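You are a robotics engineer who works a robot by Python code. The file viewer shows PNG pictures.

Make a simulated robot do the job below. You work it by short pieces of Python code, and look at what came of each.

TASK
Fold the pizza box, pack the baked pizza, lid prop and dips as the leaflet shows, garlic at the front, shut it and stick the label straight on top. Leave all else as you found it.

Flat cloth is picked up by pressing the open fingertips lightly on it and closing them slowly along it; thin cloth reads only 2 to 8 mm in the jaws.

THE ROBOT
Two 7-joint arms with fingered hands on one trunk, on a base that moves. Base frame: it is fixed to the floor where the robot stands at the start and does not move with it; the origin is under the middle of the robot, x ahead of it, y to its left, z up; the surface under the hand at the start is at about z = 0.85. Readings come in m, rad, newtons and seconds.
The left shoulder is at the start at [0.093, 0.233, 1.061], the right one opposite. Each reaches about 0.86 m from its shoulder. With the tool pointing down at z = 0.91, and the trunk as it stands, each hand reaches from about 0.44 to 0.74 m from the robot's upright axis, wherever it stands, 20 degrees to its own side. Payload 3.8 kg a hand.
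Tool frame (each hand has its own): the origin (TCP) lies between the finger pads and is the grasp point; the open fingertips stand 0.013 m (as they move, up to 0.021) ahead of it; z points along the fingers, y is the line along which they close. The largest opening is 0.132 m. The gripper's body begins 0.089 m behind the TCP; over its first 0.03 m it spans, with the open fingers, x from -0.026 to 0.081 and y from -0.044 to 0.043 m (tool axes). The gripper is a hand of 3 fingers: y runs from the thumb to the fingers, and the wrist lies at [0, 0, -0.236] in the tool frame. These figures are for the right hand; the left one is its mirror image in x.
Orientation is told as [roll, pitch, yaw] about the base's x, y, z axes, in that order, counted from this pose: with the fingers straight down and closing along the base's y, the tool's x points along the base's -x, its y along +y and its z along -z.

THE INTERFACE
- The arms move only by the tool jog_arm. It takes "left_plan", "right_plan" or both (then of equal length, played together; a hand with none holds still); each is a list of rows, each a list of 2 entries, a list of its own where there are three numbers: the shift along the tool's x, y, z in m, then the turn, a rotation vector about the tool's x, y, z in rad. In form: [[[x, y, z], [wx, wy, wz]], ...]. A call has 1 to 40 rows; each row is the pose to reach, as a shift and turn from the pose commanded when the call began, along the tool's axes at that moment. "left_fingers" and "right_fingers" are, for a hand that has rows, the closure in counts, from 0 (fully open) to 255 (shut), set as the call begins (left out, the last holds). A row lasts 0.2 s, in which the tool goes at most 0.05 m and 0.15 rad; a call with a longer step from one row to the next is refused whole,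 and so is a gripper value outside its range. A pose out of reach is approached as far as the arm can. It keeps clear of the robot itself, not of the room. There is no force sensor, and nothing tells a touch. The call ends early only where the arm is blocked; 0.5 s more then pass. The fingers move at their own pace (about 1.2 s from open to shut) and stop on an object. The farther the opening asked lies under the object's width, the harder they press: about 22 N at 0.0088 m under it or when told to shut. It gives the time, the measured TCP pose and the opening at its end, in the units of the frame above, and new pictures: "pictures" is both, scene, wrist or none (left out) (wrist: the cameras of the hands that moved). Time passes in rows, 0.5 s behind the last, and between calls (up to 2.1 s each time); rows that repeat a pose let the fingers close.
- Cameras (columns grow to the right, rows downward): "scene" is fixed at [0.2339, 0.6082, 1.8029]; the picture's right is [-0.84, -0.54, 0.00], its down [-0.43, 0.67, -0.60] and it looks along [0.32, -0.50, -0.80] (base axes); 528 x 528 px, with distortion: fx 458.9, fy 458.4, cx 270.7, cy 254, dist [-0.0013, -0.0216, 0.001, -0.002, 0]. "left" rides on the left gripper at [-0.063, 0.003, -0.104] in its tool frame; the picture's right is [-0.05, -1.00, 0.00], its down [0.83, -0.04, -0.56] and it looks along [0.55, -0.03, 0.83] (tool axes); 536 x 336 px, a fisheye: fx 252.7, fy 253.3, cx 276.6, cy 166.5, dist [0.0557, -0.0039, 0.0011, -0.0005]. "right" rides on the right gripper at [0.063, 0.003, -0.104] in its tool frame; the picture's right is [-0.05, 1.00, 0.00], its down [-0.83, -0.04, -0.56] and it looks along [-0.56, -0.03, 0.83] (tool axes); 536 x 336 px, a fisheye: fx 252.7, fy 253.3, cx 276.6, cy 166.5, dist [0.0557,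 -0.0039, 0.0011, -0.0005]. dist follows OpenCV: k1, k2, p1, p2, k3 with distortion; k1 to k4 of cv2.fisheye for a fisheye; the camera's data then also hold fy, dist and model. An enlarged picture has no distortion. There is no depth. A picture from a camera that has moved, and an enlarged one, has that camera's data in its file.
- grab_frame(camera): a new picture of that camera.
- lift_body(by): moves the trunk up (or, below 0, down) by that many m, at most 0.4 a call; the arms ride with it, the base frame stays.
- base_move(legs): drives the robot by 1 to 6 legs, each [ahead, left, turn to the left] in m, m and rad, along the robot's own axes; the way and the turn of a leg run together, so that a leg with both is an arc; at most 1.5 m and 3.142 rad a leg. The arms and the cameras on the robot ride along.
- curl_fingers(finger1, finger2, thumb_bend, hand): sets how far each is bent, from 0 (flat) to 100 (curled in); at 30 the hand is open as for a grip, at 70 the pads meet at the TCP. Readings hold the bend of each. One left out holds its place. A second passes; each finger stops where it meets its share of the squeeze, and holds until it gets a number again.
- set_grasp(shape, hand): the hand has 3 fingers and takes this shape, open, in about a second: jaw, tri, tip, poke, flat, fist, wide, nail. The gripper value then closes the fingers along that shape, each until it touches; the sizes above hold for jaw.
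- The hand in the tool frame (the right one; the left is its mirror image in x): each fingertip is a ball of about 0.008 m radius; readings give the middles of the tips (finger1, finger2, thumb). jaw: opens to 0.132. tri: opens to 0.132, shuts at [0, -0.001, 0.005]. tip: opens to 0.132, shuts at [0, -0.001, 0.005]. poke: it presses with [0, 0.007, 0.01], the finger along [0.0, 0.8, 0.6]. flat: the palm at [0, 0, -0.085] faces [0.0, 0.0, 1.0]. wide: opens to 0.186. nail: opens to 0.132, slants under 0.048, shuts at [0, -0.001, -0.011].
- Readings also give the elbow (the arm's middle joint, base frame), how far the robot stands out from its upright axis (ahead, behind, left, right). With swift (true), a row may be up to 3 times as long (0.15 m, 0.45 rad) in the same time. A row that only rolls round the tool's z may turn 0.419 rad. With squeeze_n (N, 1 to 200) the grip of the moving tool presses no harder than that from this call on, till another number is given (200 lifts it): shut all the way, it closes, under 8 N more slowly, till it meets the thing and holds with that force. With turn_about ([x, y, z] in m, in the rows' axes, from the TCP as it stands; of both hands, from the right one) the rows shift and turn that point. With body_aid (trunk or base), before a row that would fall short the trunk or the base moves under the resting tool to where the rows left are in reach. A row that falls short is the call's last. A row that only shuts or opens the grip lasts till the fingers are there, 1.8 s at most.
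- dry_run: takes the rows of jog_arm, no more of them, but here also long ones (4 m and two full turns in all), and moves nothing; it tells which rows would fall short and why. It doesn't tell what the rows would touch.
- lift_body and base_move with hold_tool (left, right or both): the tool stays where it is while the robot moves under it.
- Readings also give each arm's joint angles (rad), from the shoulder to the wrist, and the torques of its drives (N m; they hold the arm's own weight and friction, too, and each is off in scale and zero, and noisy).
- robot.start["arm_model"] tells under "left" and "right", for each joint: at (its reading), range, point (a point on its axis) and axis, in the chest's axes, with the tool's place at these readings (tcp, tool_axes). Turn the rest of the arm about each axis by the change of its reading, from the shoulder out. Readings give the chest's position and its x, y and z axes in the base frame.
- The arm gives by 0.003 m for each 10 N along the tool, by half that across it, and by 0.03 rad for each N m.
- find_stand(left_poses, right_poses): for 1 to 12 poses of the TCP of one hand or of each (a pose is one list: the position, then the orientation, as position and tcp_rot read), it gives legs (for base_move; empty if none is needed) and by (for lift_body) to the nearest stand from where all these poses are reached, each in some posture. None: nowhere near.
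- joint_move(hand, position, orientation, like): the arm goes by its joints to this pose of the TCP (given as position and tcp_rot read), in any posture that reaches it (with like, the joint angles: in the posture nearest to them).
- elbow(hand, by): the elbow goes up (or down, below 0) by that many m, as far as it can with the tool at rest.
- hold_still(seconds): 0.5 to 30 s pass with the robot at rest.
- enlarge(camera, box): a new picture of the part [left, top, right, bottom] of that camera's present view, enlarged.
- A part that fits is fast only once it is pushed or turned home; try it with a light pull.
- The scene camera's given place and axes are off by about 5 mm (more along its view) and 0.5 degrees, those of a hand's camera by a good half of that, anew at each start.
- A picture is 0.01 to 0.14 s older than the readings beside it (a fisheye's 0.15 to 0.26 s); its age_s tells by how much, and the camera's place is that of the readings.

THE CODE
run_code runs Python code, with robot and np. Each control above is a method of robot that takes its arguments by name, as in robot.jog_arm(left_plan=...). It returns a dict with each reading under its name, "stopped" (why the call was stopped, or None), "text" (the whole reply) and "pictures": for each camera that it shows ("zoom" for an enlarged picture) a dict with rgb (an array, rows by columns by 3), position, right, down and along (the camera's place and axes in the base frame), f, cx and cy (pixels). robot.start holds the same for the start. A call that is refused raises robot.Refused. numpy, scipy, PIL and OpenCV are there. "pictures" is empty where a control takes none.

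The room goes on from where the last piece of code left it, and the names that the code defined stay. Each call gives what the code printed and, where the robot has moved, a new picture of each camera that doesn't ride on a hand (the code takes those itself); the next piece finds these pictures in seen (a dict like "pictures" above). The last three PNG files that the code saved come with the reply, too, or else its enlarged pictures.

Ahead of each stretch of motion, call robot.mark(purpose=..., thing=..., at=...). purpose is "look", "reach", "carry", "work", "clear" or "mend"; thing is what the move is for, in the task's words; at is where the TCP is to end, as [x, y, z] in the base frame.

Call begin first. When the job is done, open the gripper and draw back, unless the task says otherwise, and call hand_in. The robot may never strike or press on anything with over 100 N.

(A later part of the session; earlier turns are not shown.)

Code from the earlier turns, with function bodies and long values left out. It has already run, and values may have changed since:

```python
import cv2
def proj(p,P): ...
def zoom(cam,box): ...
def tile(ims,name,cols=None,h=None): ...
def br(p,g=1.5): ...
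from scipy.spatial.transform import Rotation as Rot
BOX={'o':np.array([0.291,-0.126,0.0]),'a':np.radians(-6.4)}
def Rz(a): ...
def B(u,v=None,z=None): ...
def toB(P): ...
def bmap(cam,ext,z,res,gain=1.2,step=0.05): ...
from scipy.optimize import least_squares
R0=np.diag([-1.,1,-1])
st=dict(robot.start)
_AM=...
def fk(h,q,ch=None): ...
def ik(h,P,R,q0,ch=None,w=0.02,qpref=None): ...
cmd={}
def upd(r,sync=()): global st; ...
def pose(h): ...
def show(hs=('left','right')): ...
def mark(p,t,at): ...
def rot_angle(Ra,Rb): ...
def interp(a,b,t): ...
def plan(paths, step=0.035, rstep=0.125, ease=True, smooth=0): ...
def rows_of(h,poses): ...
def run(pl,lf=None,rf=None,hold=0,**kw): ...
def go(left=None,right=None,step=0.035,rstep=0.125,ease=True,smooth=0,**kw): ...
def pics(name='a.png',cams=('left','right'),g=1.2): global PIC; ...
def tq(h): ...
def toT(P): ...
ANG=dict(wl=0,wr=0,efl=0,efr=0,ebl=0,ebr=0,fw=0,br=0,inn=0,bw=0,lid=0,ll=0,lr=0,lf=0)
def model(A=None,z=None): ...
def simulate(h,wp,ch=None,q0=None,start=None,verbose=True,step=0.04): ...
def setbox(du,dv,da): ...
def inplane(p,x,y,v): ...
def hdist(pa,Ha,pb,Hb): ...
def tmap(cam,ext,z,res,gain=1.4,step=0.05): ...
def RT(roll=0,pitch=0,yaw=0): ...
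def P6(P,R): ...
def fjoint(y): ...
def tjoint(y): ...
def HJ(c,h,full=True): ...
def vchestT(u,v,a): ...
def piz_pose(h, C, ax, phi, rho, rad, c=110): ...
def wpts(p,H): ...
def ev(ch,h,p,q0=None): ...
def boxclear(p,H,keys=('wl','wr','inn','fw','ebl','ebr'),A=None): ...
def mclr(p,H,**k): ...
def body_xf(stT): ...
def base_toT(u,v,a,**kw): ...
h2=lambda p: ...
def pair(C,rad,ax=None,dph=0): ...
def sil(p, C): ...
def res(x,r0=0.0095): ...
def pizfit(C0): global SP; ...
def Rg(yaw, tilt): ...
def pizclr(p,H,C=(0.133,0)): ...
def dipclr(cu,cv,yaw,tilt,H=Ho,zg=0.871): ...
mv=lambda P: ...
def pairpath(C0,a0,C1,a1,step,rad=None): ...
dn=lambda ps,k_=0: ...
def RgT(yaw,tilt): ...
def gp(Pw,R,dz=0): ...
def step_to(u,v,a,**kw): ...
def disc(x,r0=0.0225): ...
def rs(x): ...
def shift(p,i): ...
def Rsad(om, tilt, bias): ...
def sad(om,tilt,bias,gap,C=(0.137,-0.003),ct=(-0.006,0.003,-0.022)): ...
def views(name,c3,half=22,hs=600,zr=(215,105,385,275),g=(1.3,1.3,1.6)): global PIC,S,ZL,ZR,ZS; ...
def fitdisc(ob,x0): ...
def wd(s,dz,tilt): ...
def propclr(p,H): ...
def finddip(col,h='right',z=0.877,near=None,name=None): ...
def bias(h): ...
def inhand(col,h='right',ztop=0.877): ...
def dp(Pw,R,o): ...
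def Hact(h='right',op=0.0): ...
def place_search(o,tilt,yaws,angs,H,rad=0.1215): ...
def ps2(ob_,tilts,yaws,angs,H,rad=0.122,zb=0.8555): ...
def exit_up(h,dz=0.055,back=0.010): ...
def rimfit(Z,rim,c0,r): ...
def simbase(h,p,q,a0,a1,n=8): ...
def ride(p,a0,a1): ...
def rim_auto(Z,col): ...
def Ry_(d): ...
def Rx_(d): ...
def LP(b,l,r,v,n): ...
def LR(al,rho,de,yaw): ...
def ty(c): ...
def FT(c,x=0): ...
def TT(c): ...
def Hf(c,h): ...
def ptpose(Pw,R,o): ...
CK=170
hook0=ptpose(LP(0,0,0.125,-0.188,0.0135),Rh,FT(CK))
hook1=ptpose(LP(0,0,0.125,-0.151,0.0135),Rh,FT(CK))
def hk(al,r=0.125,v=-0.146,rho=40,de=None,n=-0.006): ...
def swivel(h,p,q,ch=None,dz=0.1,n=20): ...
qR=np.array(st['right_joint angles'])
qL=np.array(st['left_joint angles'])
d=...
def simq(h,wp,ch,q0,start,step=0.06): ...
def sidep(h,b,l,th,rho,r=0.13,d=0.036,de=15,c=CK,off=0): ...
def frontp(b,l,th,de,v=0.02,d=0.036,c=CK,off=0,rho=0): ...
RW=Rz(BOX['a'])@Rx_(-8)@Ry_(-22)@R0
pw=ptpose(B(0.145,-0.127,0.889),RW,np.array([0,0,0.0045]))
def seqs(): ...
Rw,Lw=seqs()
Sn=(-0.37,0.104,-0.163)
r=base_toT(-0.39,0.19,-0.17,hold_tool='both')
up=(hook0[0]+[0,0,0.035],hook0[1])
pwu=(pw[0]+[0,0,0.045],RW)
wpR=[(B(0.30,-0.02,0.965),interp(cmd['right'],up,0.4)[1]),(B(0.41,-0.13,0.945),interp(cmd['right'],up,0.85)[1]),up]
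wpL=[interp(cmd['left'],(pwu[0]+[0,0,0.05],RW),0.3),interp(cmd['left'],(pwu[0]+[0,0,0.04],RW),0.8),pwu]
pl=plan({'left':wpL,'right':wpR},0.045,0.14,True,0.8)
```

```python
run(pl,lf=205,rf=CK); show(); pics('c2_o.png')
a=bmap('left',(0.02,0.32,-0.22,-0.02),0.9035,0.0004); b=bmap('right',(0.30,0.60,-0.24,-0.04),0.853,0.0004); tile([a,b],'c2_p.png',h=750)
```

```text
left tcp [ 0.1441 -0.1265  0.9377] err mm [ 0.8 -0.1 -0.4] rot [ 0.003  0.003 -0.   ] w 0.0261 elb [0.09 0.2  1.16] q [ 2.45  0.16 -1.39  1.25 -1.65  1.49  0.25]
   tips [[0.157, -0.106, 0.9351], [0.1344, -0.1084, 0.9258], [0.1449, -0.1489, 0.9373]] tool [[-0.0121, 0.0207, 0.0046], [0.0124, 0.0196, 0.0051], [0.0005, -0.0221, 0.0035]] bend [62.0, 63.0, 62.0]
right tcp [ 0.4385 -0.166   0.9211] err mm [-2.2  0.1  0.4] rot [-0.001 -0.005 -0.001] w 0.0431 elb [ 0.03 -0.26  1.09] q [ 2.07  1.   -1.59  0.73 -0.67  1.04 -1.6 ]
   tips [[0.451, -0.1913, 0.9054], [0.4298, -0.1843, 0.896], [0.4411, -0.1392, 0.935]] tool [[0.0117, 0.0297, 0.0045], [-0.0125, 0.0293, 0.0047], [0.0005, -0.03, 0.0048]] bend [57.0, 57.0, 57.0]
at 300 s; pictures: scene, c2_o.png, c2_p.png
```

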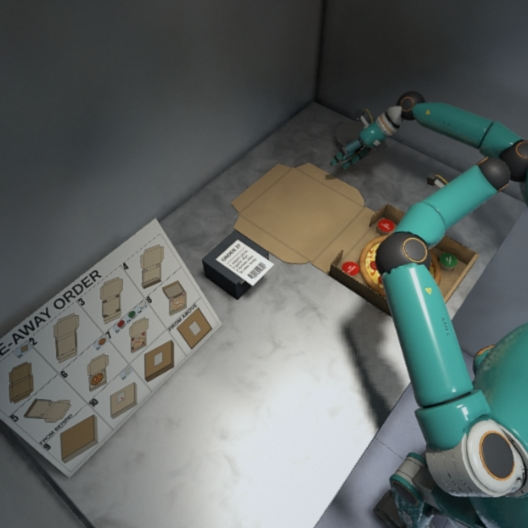

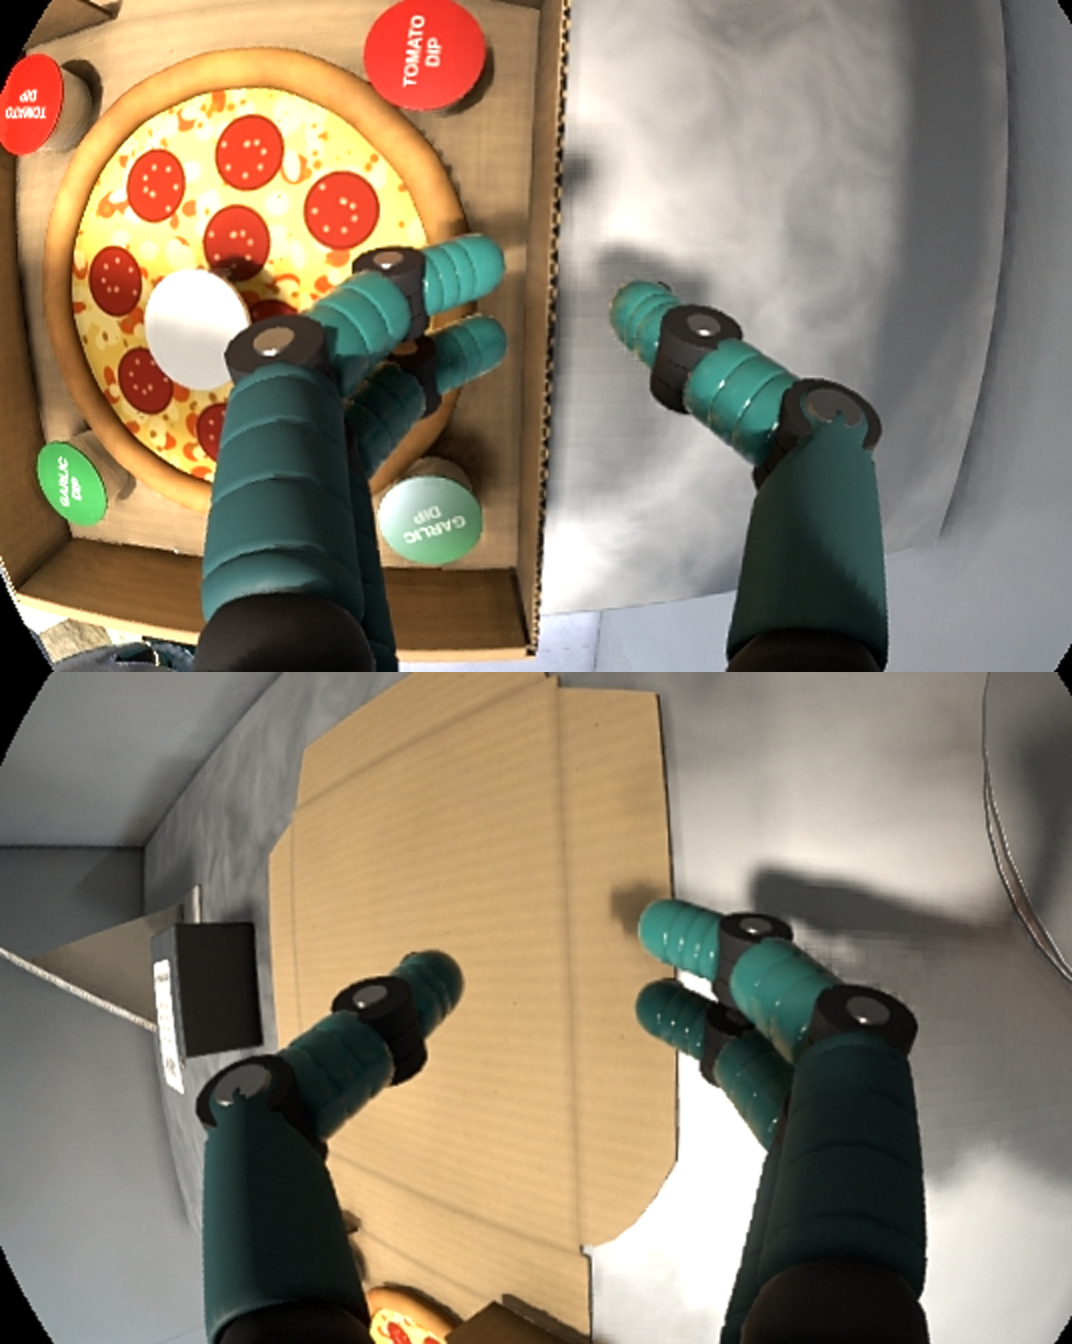

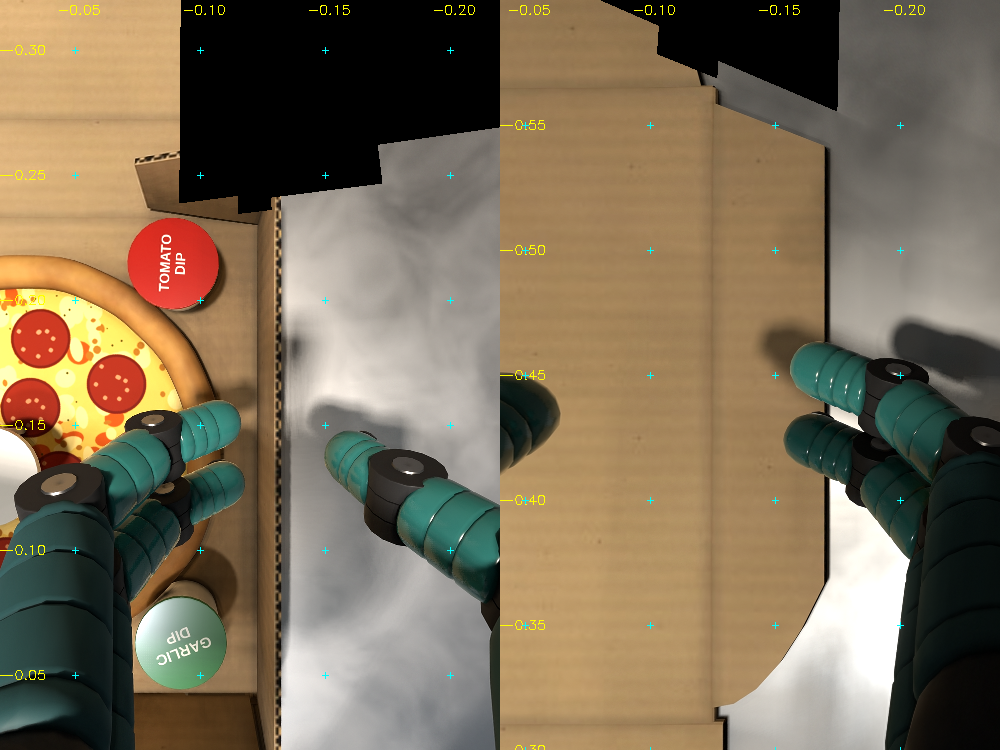

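```python
setbox(-0.006,-0.0035,0); print(BOX)
RW=Rz(BOX['a'])@Rx_(-8)@Ry_(-22)@R0; pw=ptpose(B(0.148,-0.1275,0.891),RW,np.array([0,-0.0007,0.0045]))
Rh=LR(0,35,-28,180)
hook0=ptpose(LP(0,0,0.13,-0.184,0.0135),Rh,FT(CK))
mark('reach','tray wall',pw[0])
go(left=[pw],right=[hook0],step=0.02)
tq0=tq('left') if 'tq' in globals() else None
go(left=[cmd['left']],lf=255,squeeze_n=14)
show()
```

```text
box T [-0.111   0.0111  0.    ] angle rel table -0.009
{'o': array([ 0.18193126, -0.10262004,  0.        ]), 'a': np.float64(-0.12070107212763709)}
left tcp [ 0.1466 -0.1253  0.8945] err mm [ 0.3  0.9 -0.5] rot [ 0.003  0.003 -0.   ] w 0.0006 elb [0.1  0.2  1.13] q [ 2.39  0.13 -1.44  1.27 -1.7   1.44  0.29]
   tips [[0.16, -0.1179, 0.8937], [0.137, -0.1172, 0.8839], [0.1476, -0.1354, 0.8915]] tool [[-0.0125, 0.0075, 0.0048], [0.0124, 0.0095, 0.0052], [0.0007, -0.0096, 0.0044]] bend [70.0, 69.0, 70.0]
right tcp [ 0.4439 -0.1605  0.8839] err mm [-1.7  1.7 -1.8] rot [-0.    -0.004  0.001] w 0.043 elb [ 0.04 -0.26  1.08] q [ 2.02  0.99 -1.63  0.75 -0.62  0.97 -1.65]
   tips [[0.4565, -0.1857, 0.8682], [0.4352, -0.1788, 0.8588], [0.4465, -0.1336, 0.8978]] tool [[0.0117, 0.0297, 0.0045], [-0.0125, 0.0293, 0.0047], [0.0005, -0.03, 0.0048]] bend [57.0, 57.0, 57.0]
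at 303 s; pictures: scene
```

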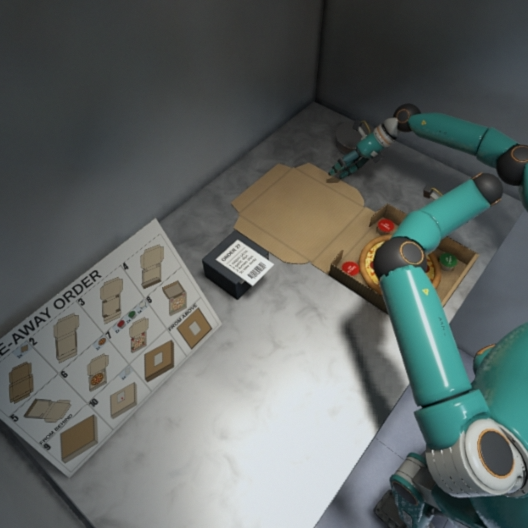

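```python
def rollbox(p,deg):
    c=B(0,0.127,0.85); Rr=Rz(BOX['a'])@Rx_(-deg)@Rz(-BOX['a']); return (c+Rr@(p[0]-c),Rr@p[1])
pw0=cmd['left']; mark('work','box',rollbox(pw0,6.5)[0])
go(left=[rollbox(pw0,3.2),rollbox(pw0,6.5)],step=0.009)
show(); pics('c2_q.png')
```

```text
left tcp [ 0.1467 -0.121   0.9238] err mm [ 0.4 -1.5  0.4] rot [-0.001  0.003 -0.003] w 0.0002 elb [0.11 0.23 1.15] q [ 2.39  0.24 -1.4   1.42 -1.73  1.38  0.37]
   tips [[0.1601, -0.1137, 0.9221], [0.1371, -0.1141, 0.9123], [0.1484, -0.1279, 0.9221]] tool [[-0.0125, 0.0075, 0.0048], [0.0124, 0.0095, 0.0052], [-0.0003, -0.0062, 0.0038]] bend [70.0, 69.0, 70.0]
right tcp [ 0.444  -0.1606  0.8839] err mm [-1.6  1.6 -1.8] rot [-0.    -0.004  0.001] w 0.043 elb [ 0.04 -0.26  1.08] q [ 2.02  0.99 -1.63  0.75 -0.62  0.97 -1.65]
   tips [[0.4566, -0.1858, 0.8682], [0.4353, -0.1788, 0.8588], [0.4466, -0.1337, 0.8978]] tool [[0.0117, 0.0297, 0.0045], [-0.0125, 0.0293, 0.0047], [0.0005, -0.03, 0.0048]] bend [57.0, 57.0, 57.0]
at 304 s; pictures: scene, c2_q.png
```

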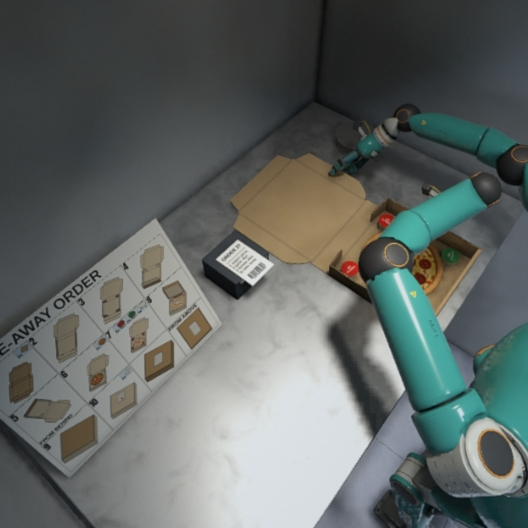

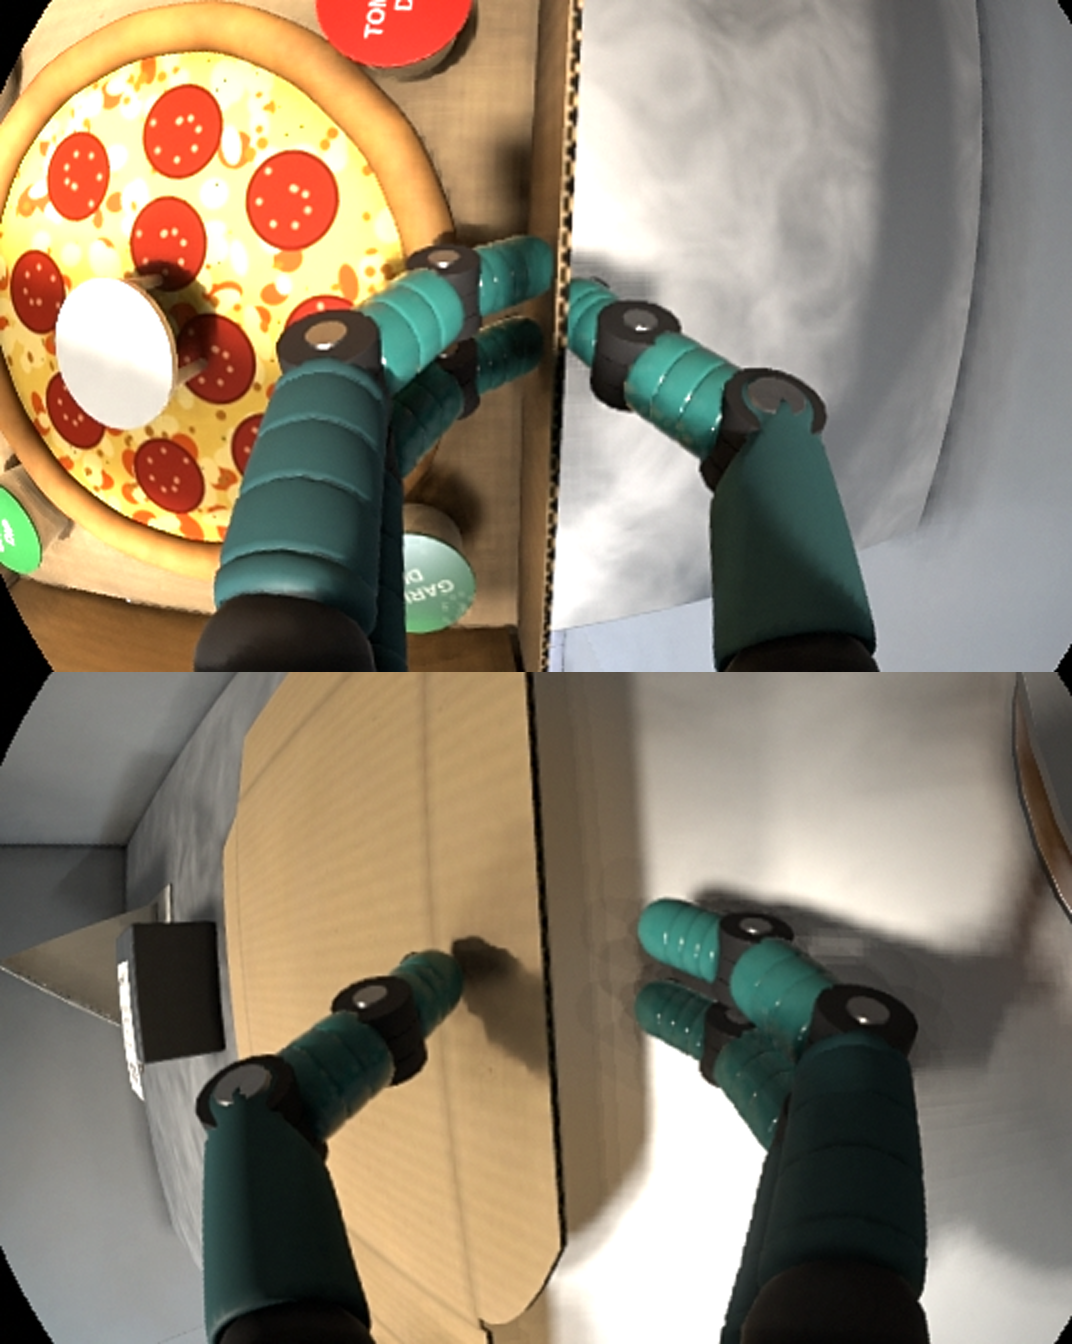

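```python
hook1=ptpose(LP(0,0,0.13,-0.149,0.0165),Rh,FT(CK))
h1=hk(12,r=0.13,v=-0.146,rho=37,n=-0.008); h2=hk(24,r=0.13,v=-0.146,rho=37,n=-0.008)
mark('work','lid',h2[0])
go(right=[hook1],step=0.018)
go(right=[h1,h2],left=[rollbox(pw0,3.0),pw0],step=0.016)
show(); pics('c2_r.png')
```

```text
left tcp [ 0.1486 -0.1261  0.8946] err mm [ 2.3  0.1 -0.4] rot [ 0.005 -0.003  0.001] w 0.0002 elb [0.09 0.2  1.13] q [ 2.39  0.13 -1.44  1.27 -1.7   1.44  0.29]
   tips [[0.162, -0.1186, 0.8939], [0.1391, -0.118, 0.8839], [0.1503, -0.1327, 0.8921]] tool [[-0.0125, 0.0075, 0.0048], [0.0124, 0.0095, 0.0052], [-0.0003, -0.0062, 0.0038]] bend [70.0, 69.0, 70.0]
right tcp [ 0.4268 -0.1236  0.9299] err mm [-1.8  1.6  0.4] rot [-0.     0.002 -0.007] w 0.043 elb [ 0.   -0.29  1.1 ] q [ 2.02  1.14 -1.53  1.06 -0.65  0.81 -1.75]
   tips [[0.4471, -0.1471, 0.9166], [0.426, -0.1425, 0.9039], [0.4226, -0.0969, 0.9437]] tool [[0.0125, 0.031, 0.0053], [-0.0125, 0.0293, 0.0047], [0.0005, -0.03, 0.0048]] bend [56.0, 57.0, 57.0]
at 306 s; pictures: scene, c2_r.png
```

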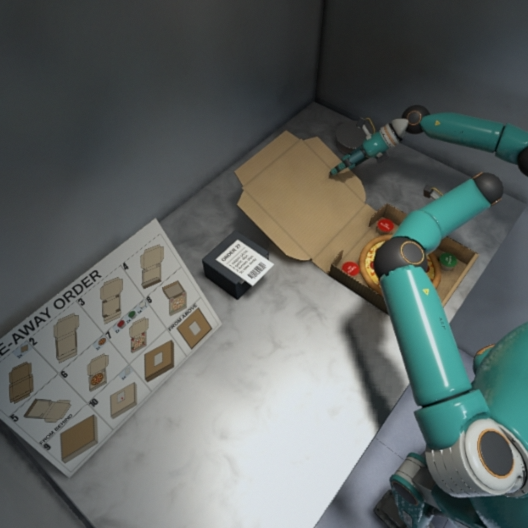

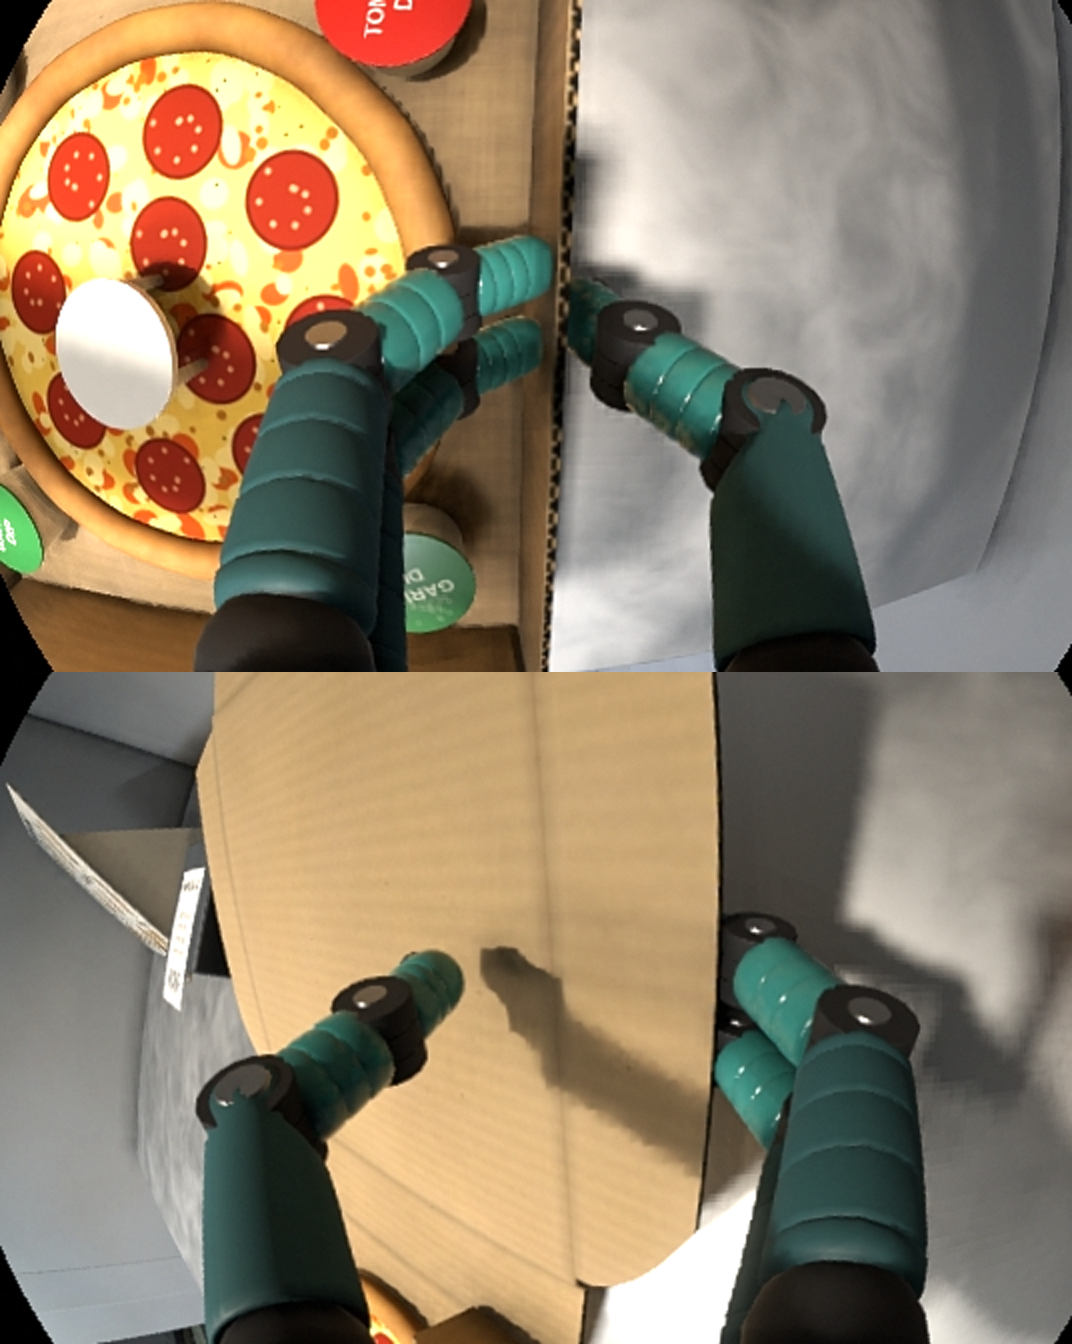

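```python
def cardmask(p):
    im=cv2.GaussianBlur(p['rgb'].astype(np.float32),(0,0),0.8); s=im.sum(2)+30
    return ((im[...,0]-im[...,2])/s>0.055)&(im[...,0]>im[...,1]*1.03)
def edgedt(p):
    m=cardmask(p).astype(np.uint8); m=cv2.morphologyEx(m,cv2.MORPH_OPEN,np.ones((3,3),np.uint8))
    e=cv2.morphologyEx(m,cv2.MORPH_GRADIENT,np.ones((2,2),np.uint8))
    return cv2.distanceTransform((1-e).astype(np.uint8),cv2.DIST_L2,5)
def segs(A):
    M=model(A,0.8515); S=[]
    for k in('ll','lr'): S+=[(M[k][i],M[k][i+1]) for i in range(5)]
    S+=[(M['lf'][i],M['lf'][i+1]) for i in range(3)]
    S+=[(M['bw'][0],M['bw'][1]),(M['bw'][2],M['bw'][3])]
    return S
NS=[2,2,3,12,4]*2+[4,14,4,4,4]
from scipy.ndimage import map_coordinates
def lidpts(A,dv=0,du=0,da=0):
    Q=np.vstack([np.linspace(a,b,n+2)[1:-1] for (a,b),n in zip(segs(A),NS)])
    c=np.array([0.14,0,0]); Q=(Q-c)@Rz(da).T+c+[du,dv,0]
    return BOX['o']*[1,1,0]+Q@Rz(BOX['a']).T
def fitlid(ps,A0,free=('bw','lid','ll','lr','lf'),box=False,offs=None):
    D=[edgedt(p) for p in ps]; x0=np.array([A0.get(k,ANG[k]) for k in free]+([0,0,0] if box else []),float)
    def f(x,sc):
        A={**A0,**dict(zip(free,x))}; e=x[len(free):] if box else [0,0,0]
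        W=lidpts(A,e[1]*1e-3,e[0]*1e-3,np.radians(e[2]*0.3)); o=[]
        for p,d,of in zip(ps,D,offs or [np.zeros(3)]*len(ps)):
            uv=proj(p,W+of); dist=np.linalg.norm(W-np.array(p['position']),axis=1); h,w=d.shape
            front=(W-np.array(p['position']))@np.array(p['along'])>0.01
            val=map_coordinates(d,[np.clip(uv[:,1],0,h-1),np.clip(uv[:,0],0,w-1)],order=1)*dist/p['f']*1000
            ok=front&(uv[:,0]>2)&(uv[:,0]<w-3)&(uv[:,1]>2)&(uv[:,1]<h-3); val=np.where(ok,val,8.)
            o.append(np.sqrt(np.log1p((np.minimum(val,4*sc)/sc)**2)))
        return np.concatenate(o+[0.02*(x-x0)])
    x=x0
    for sc in (6,3,1.5): x=least_squares(f,x,args=(sc,),diff_step=None,x_scale=1.0,jac=lambda x,sc:np.stack([(f(x+0.25*e,sc)-f(x-0.25*e,sc))/0.5 for e in np.eye(len(x))],1),max_nfev=40).x
    A={**A0,**{k:round(float(v),1) for k,v in zip(free,x)}}; print(A,(x[len(free):]*[1,1,.3]).round(1) if box else ''); return A,x[len(free):]
def drawlid(p,A,e=(0,0,0),of=np.zeros(3),g=1.2,sc=1):
    v=br(p,g); v=np.ascontiguousarray(cv2.resize(v,None,fx=sc,fy=sc)); e=list(e) or [0,0,0]
    W=lidpts(A,e[1]*1e-3,e[0]*1e-3,np.radians(e[2]*0.3))+of; ok=(W-np.array(p['position']))@np.array(p['along'])>0.01
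    for u_,v_ in proj(p,W[ok])*sc: cv2.circle(v,(int(round(u_)),int(round(v_))),2,(255,0,255),-1)
    return v
SOF=Rz(BOX['a'])@np.array([0.008,-0.006,0])
ZS=zoom('scene',[205,75,405,275])
A,e=fitlid([ZS,PIC['right']],dict(bw=13,lid=10,ll=0,lr=10,lf=0),offs=[SOF,np.zeros(3)])
tile([drawlid(ZS,A,of=SOF,g=1.5),drawlid(PIC['right'],A,sc=1.6)],'c2_s.png',h=600)
```

```text
{'bw': 19.5, 'lid': 4.8, 'll': 4.4, 'lr': 4.2, 'lf': -7.4}
at 306 s; pictures: c2_s.png
```

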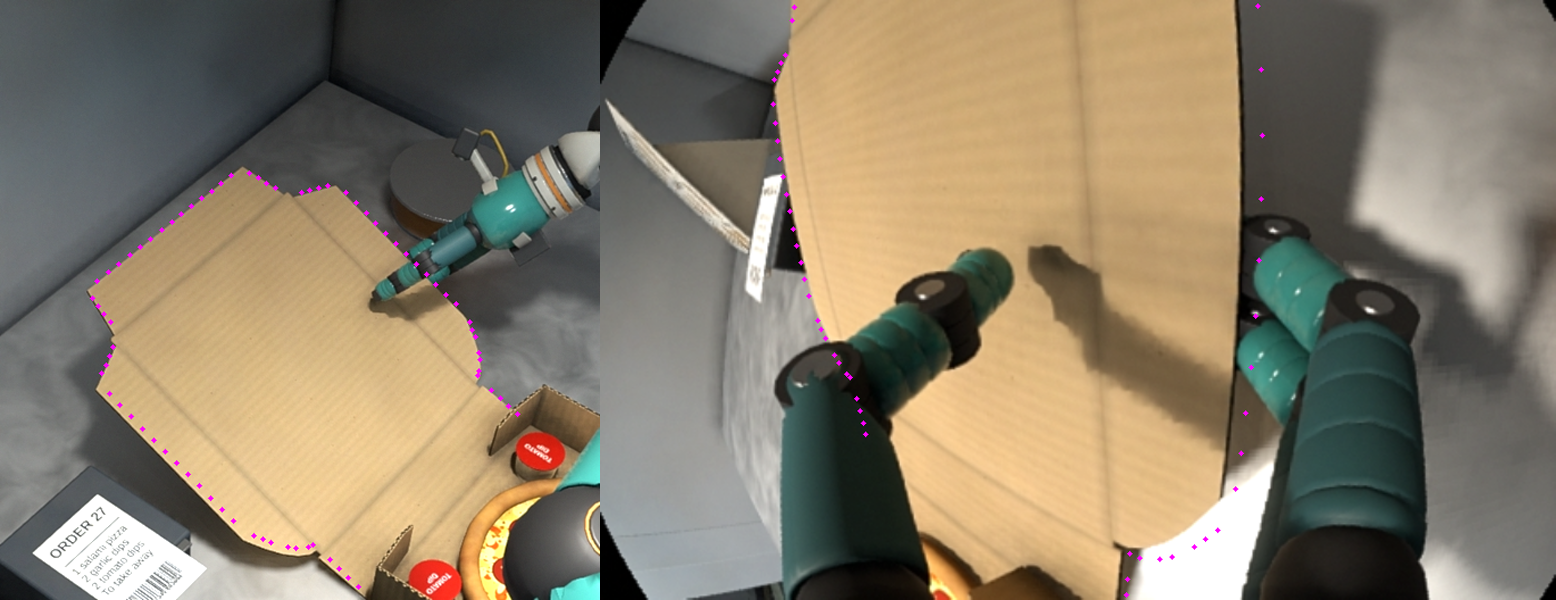

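```python
def tipsW(h): P,R=pose(h); return P+np.array(st[h+'_fingertips'])@R.T
Zt=zoom('scene',[315,140,375,200]); uv=proj(Zt,tipsW('right')); v=np.ascontiguousarray(br(Zt,1.6))
for a in uv: cv2.circle(v,(int(a[0]),int(a[1])),int(0.008*Zt['f']/1.17),(255,0,255),1)
A,e=fitlid([PIC['right']],dict(bw=16,lid=8,ll=0,lr=10,lf=0),free=('bw','lid','lr'),box=True)
tile([v,drawlid(PIC['right'],A,e,sc=1.6)],'c2_t.png',h=536); print(uv)
```

```text
{'bw': 26.7, 'lid': -3.7, 'll': 0, 'lr': 9.6, 'lf': 0} [ 8.8 -8.2  2. ]
[[171.42594624 238.51249407]
 [212.85358613 304.83234095]
 [152.87159119 293.84976727]]
at 306 s; pictures: c2_t.png
```

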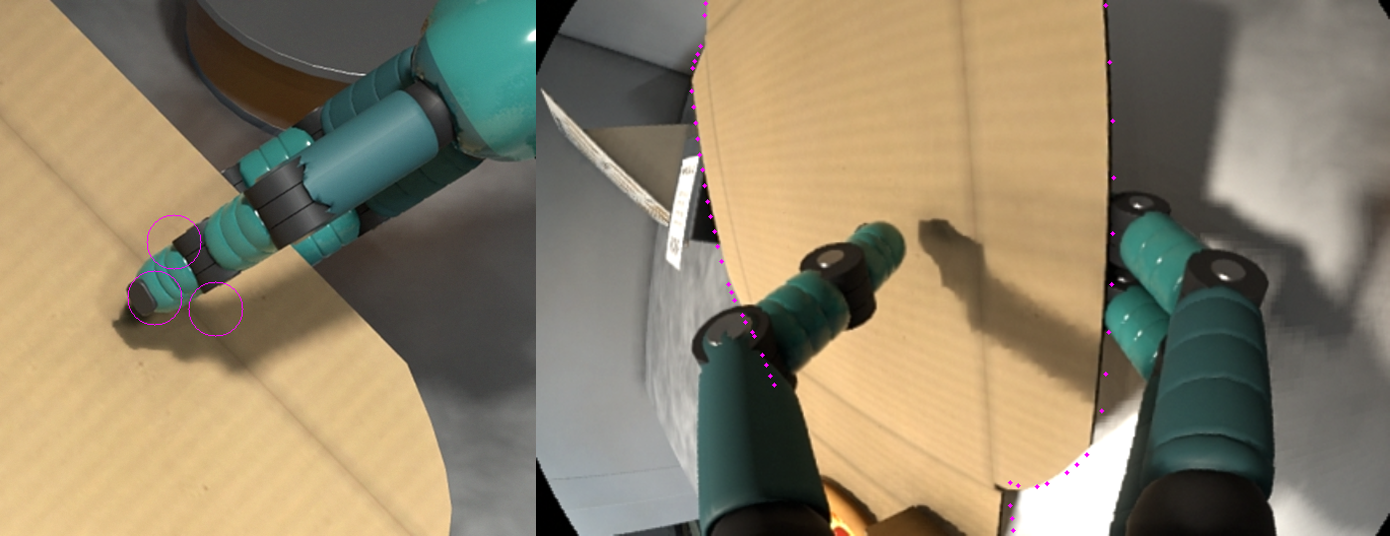

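```python
SOF=0.0023*np.array([0.43,-0.67,0.6])
A,e=fitlid([ZS,PIC['right']],dict(bw=15,lid=8,ll=0,lr=10,lf=0),free=('bw','lid','lr'),box=True,offs=[SOF,np.zeros(3)])
tile([drawlid(ZS,A,e,of=SOF,g=1.5),drawlid(PIC['right'],A,e,sc=1.6)],'c2_u.png',h=600)
```

```text
{'bw': 22.0, 'lid': 2.2, 'll': 0, 'lr': 7.5, 'lf': 0} [2.4 0.8 0.4]
at 306 s; pictures: c2_u.png
```

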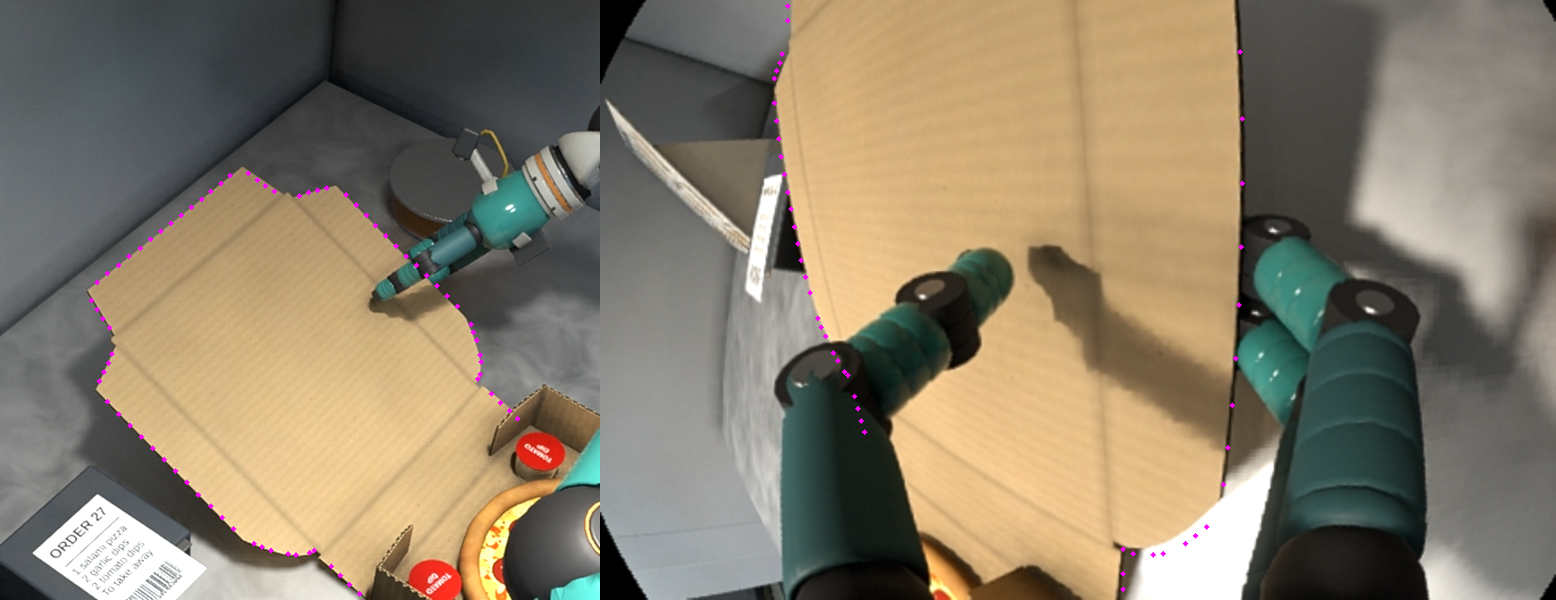

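```python
setbox(0.002,0.0005,0.0)
def hk(b,l,r=0.125,v=-0.146,rho=37,de=None,n=-0.008):
    al=b+l; de=-28+al*43/70 if de is None else de
    return ptpose(LP(b,l,r,v,n),LR(al,rho,de,180),FT(CK))
def lidc(Pw,b,l):
    o=LP(b,l,0,0,0); Rl_=Rz(BOX['a'])@Ry_(-(b+l)); return (np.array(Pw)-o)@Rl_
print(lidc(tipsW('right'),22,2.2).round(4))
fp=frontp(58,14,0,48,v=0.02); pre=(fp[0]+LP(58,14,0.025,0,0.06)-LP(58,14,0,0,0),fp[1]); print(toB(pre[0]).round(3))
Lu=(cmd['left'][0]+[0,0,0.035],cmd['left'][1])
wpR=[hk(28,4,r=0.128),hk(43,8,r=0.128,rho=35),hk(58,14,r=0.128,rho=33)]
wpL=[Lu,(B(0.20,-0.01,1.06),interp(Lu,pre,0.5)[1]),pre]
pl=plan({'left':wpL,'right':wpR},[0.02,0.04,0.04],0.13,True,0.7)
print([hdist(a,Hf(CK,'left'),b,Hf(CK,'right'))[0] for a,b in zip(pl['left'],pl['right'])])
simulate('right',wpR); q=simulate('left',wpL+[fp,frontp(58,14,0,20),frontp(58,14,55,-17),frontp(58,14,120,15)])
```

```text
box T [-0.109   0.0116  0.    ] angle rel table -0.009
[[ 0.1378 -0.1476 -0.0132]
 [ 0.1134 -0.143  -0.0161]
 [ 0.1265 -0.0974  0.0216]]
[0.312 0.02  1.206]
[np.float64(0.1313), np.float64(0.1239), np.float64(0.114), np.float64(0.1075), np.float64(0.106), np.float64(0.1091), np.float64(0.1162), np.float64(0.1238), np.float64(0.1244), np.float64(0.1176), np.float64(0.116), np.float64(0.1156), np.float64(0.1215), np.float64(0.1344), np.float64(0.149), np.float64(0.1544)]
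   0 [ 2.04  1.21 -1.51  1.15 -0.66  0.8  -1.8 ] elbT [-0.12 -0.29  1.11] wrT [ 0.17 -0.26  1.1 ] e 0.0 0.0
   1 [ 2.1   1.39 -1.51  1.44 -0.78  0.69 -1.81] elbT [-0.17 -0.32  1.13] wrT [ 0.12 -0.25  1.13] e 0.0 0.0
   2 [ 2.18  1.59 -1.55  1.77 -1.01  0.54 -1.71] elbT [-0.23 -0.35  1.15] wrT [ 0.05 -0.24  1.15] e 0.0 0.0
right min vT -0.348 err 0.0 margin 0.74 elb zmin 1.11
   0 [ 2.44  0.14 -1.39  1.25 -1.66  1.48  0.26] elbT [-0.02  0.21  1.15] wrT [-0.05 -0.09  1.15] e 0.0 0.0
   1 [ 2.54  0.48 -1.28  1.36 -1.5   1.7  -0.75] elbT [0.   0.31 1.22] wrT [0.   0.01 1.28] e 0.0 0.0
   2 [ 2.79  0.17 -1.42  0.19 -1.51  1.8  -2.39] elbT [-0.08  0.21  1.25] wrT [0.1  0.04 1.42] e 0.005 0.031
   3 [ 2.7   0.18 -1.53  0.19 -1.44  1.68 -2.42] elbT [-0.06  0.21  1.23] wrT [0.14 0.04 1.37] e 0.009 0.054
   4 [ 2.71  0.51 -1.66  1.14 -1.77  1.41 -1.78] elbT [-0.02  0.31  1.26] wrT [0.07 0.03 1.3 ] e 0.0 0.0
   5 [ 2.73  0.5  -1.89  1.63 -2.43  1.54 -1.14] elbT [-0.02  0.31  1.26] wrT [0.01 0.03 1.15] e 0.0 0.0
   6 [ 2.72  0.57 -1.64  1.49 -1.89  1.5  -1.49] elbT [-0.02  0.33  1.26] wrT [0.01 0.03 1.25] e 0.0 0.0
left min vT -0.085 err 0.0093 margin 0.16 elb zmin 1.15
at 306 s; pictures: none, as the robot has not moved
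```

```python
for (b,l) in ((58,14),(64,16),(68,17)):
    kw=dict(v=0.05,rho=-10)
    fp=frontp(b,l,0,40,**kw); pre=(fp[0]+LP(b,l,0.025,0,0.05)-LP(b,l,0,0,0),fp[1]); hi=(fp[0]+LP(b,l,0.03,0,-0.005)-LP(b,l,0,0,0),fp[1])
    print(b,l,simq('left',[Lu,(B(0.20,0.02,1.06),interp(Lu,pre,0.5)[1]),pre,hi,fp,frontp(b,l,0,20,**kw),frontp(b,l,55,-17,**kw),frontp(b,l,120,15,**kw)],None,st['left_joint angles'],cmd['left'])[1],
      simq('right',[hk(28,4),hk(43,8,rho=35,de=8),hk(b,l,rho=33,de=b+l-48)],None,st['right_joint angles'],cmd['right'])[1])
```

```text
58 14 (0.212, 0.0, 0.11, 0.66) (-0.339, 0.0, 0.74, 1.17)
64 16 (0.212, 0.0, 0.02, 1.14) (-0.344, 0.0, 0.69, 1.17)
68 17 (0.212, 0.0, 0.0, 1.25) (-0.347, 0.0, 0.66, 1.17)
at 306 s; pictures: none, as the robot has not moved
```

```python
b,l=59,14; kw=dict(v=0.05,rho=-10)
fp=frontp(b,l,0,40,**kw); pre=(fp[0]+LP(b,l,0.022,0,0.055)-LP(b,l,0,0,0),fp[1])
wpR=[hk(27,4,r=0.128),hk(44,8,r=0.128,rho=35,de=8),hk(b,l,r=0.128,rho=33,de=b+l-48)]
wpL=[Lu,(B(0.20,0.02,1.06),interp(Lu,pre,0.5)[1]),pre]
mark('clear','tray wall',Lu[0]); go(left=[cmd['left']],lf=200)
mark('work','lid',wpR[-1][0])
pl=plan({'left':wpL,'right':wpR},[0.02,0.04,0.04],0.13,True,0.5); run(pl)
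show(); pics('c2_v.png'); ZS=zoom('scene',[215,45,455,285])
A,e=fitlid([ZS,PIC['right'],PIC['left']],dict(bw=b,lid=l,ll=0,lr=10,lf=0),free=('bw','lid','lr'),box=True,offs=[SOF,np.zeros(3),np.zeros(3)])
tile([drawlid(ZS,A,e,of=SOF,g=1.5),drawlid(PIC['right'],A,e,sc=1.6),drawlid(PIC['left'],A,e,sc=1.6)],'c2_w.png',cols=2,h=536)
```

```text
left tcp [0.3135 0.0525 1.1955] err mm [ 1.8 -1.5 -2.7] rot [ 0.005 -0.    -0.004] w 0.0273 elb [0.1  0.33 1.26] q [ 2.67  0.61 -1.29  1.05 -1.59  1.68 -2.12]
   tips [[0.3324, 0.0366, 1.2043], [0.3366, 0.0612, 1.2026], [0.298, 0.0549, 1.1788]] tool [[-0.0128, 0.0223, 0.0048], [0.0122, 0.022, 0.0052], [0.0005, -0.0223, 0.0054]] bend [61.0, 61.0, 62.0]
right tcp [ 0.3163 -0.1237  1.0263] err mm [-1.6 -0.2 -0.3] rot [ 0.004  0.001 -0.001] w 0.0433 elb [-0.11 -0.35  1.16] q [ 2.28  1.54 -1.59  1.71 -1.01  0.72 -1.68]
   tips [[0.3424, -0.144, 1.0276], [0.3285, -0.1483, 1.0083], [0.3039, -0.0961, 1.0286]] tool [[0.0122, 0.0303, 0.0049], [-0.0119, 0.0298, 0.0064], [0.0005, -0.03, 0.0048]] bend [57.0, 57.0, 57.0]
{'bw': 93.8, 'lid': -35.7, 'll': 0, 'lr': 4.6, 'lf': 0} [12.7  2.2  3. ]
at 312 s; pictures: scene, c2_v.png, c2_w.png
```

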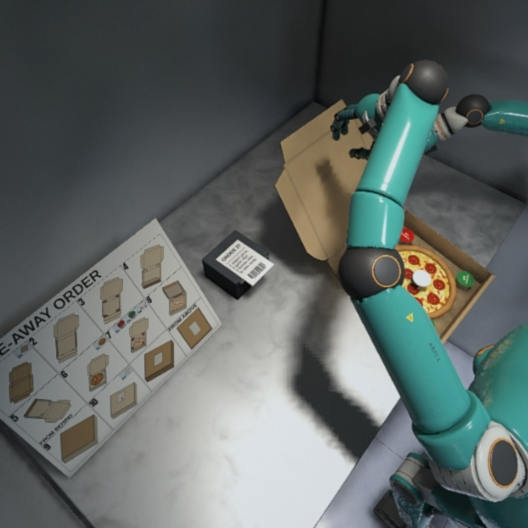

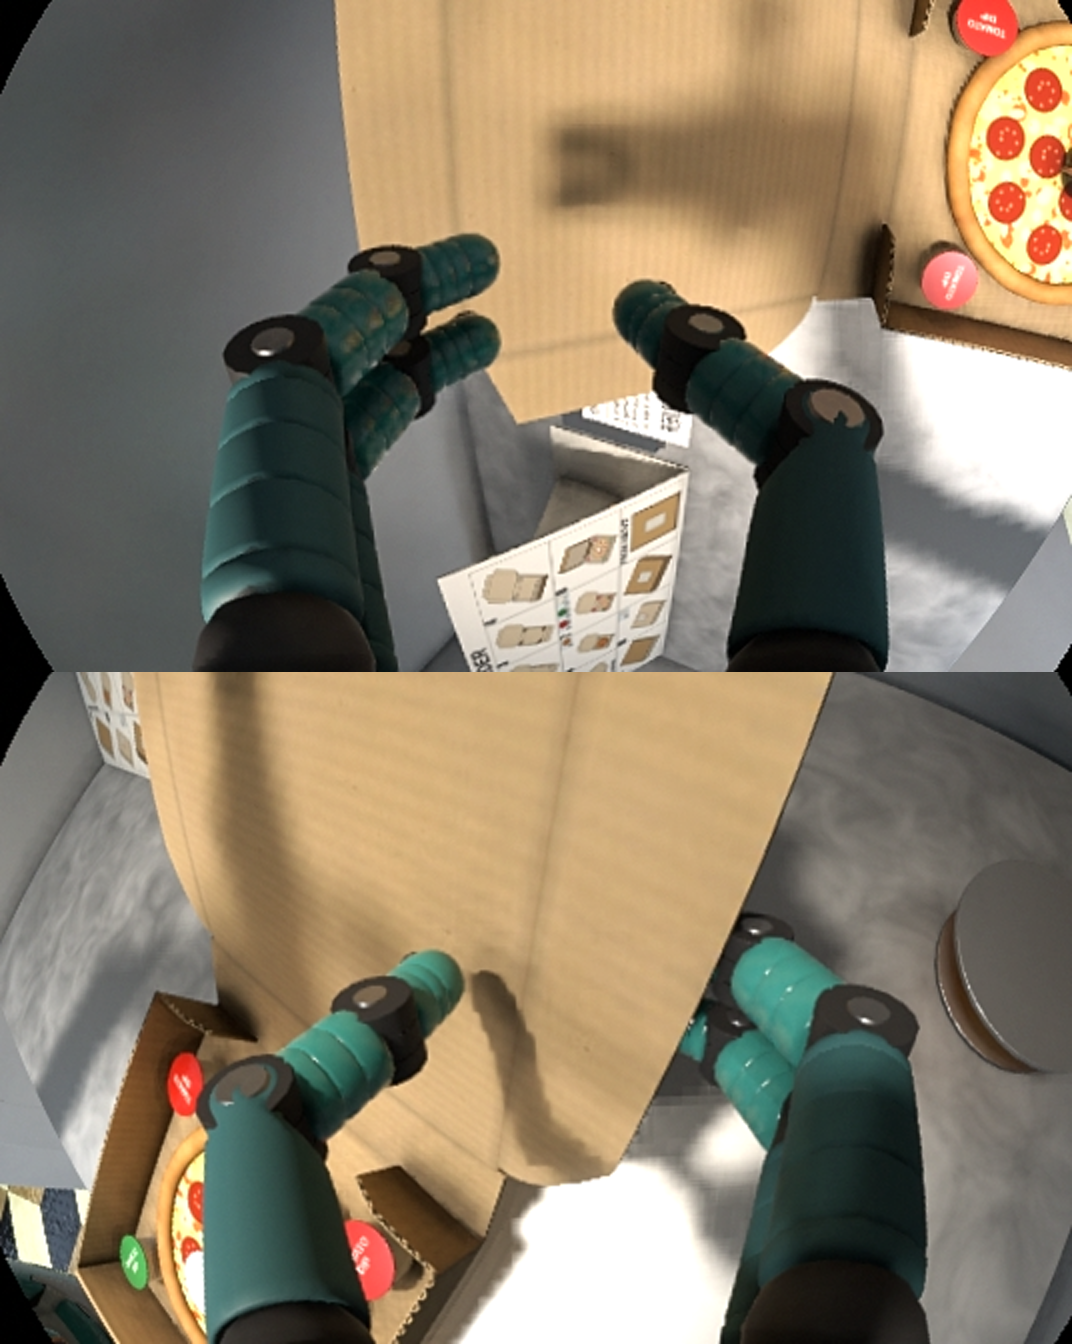

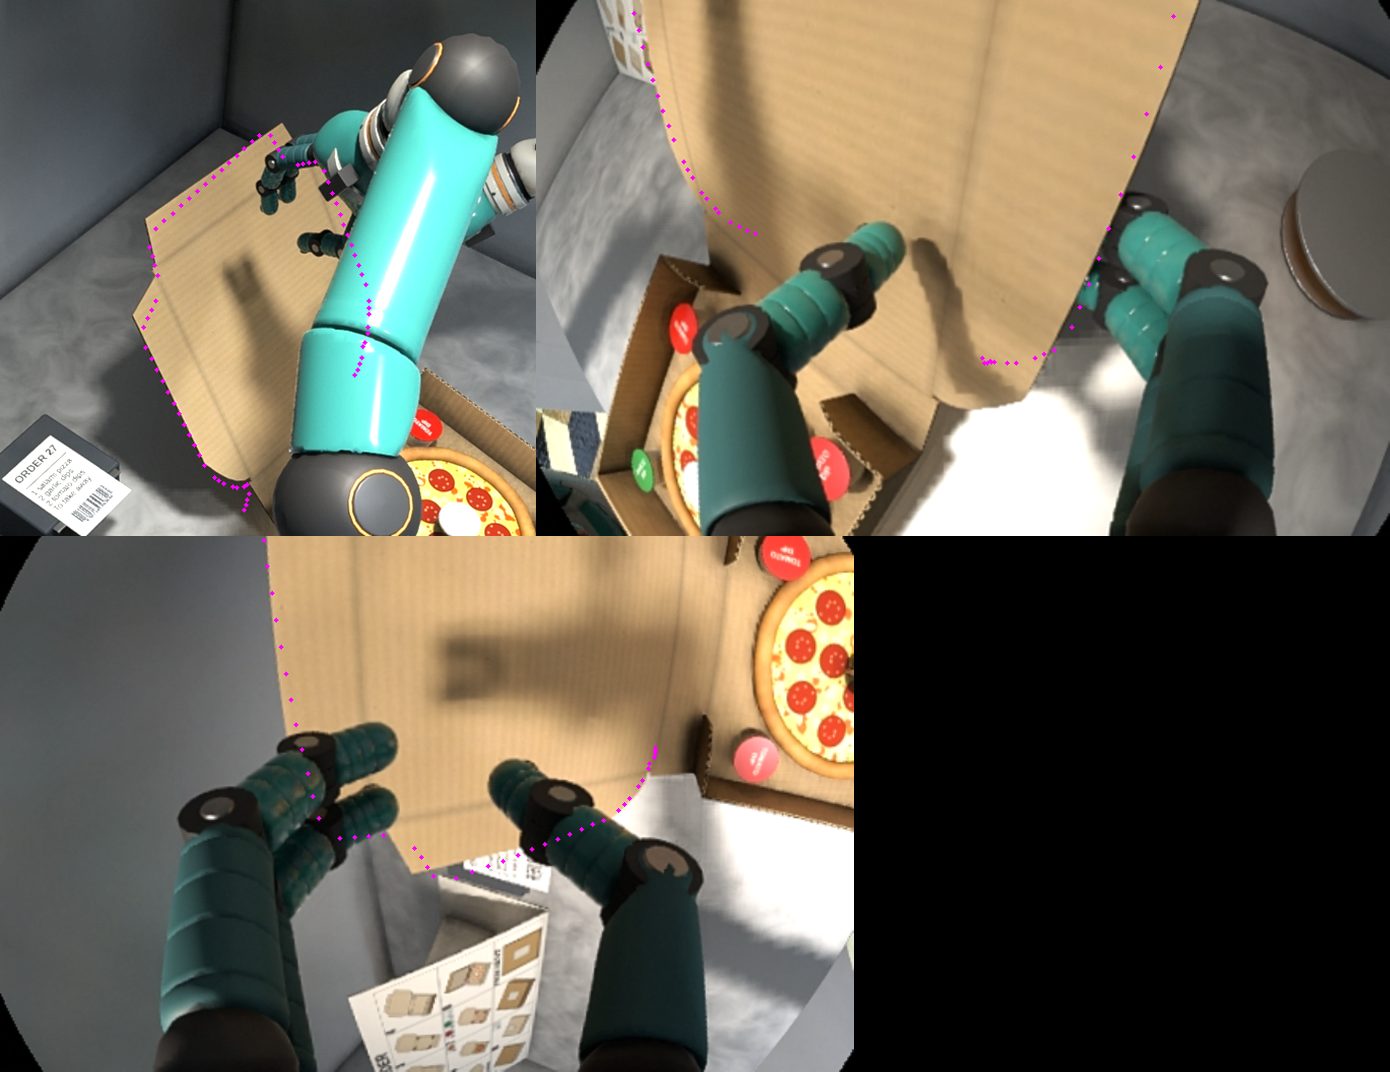

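```python
ZB=zoom('scene',[380,190,520,350]); 
def grid(v,step=50):
    v=np.ascontiguousarray(v)
    for x in range(0,v.shape[1],step): cv2.line(v,(x,0),(x,6),(0,255,255),1); cv2.putText(v,str(x),(x+2,16),0,0.35,(0,255,255),1)
    for y in range(0,v.shape[0],step): cv2.line(v,(0,y),(6,y),(0,255,255),1); cv2.putText(v,str(y),(8,y+4),0,0.35,(0,255,255),1)
    return v
from PIL import Image
Image.fromarray(cv2.resize(br(ZB,1.5),None,fx=2,fy=2)).save('c2_x.png'); print(ZB['rgb'].shape)
a=bmap('right',(-0.08,0.34,-0.2,0.2),0.9035,0.0006); b_=bmap('left',(-0.08,0.34,-0.2,0.2),0.9035,0.0006); tile([a,b_],'c2_y.png',h=700)
```

```text
(528, 528, 3)
Traceback (most recent call last):
  File "code190", line 10, in <module>
    a=bmap('right',(-0.08,0.34,-0.2,0.2),0.9035,0.0006); b_=bmap('left',(-0.08,0.34,-0.2,0.2),0.9035,0.0006); tile([a,b_],'c2_y.png',h=700)
  File "code6", line 13, in bmap
    G=B(grid(*ext,z,res))
        ~~~~^^^^^^^^^^^^
TypeError: grid() takes from 1 to 2 positional arguments but 6 were given
at 312 s; pictures: c2_x.png
```

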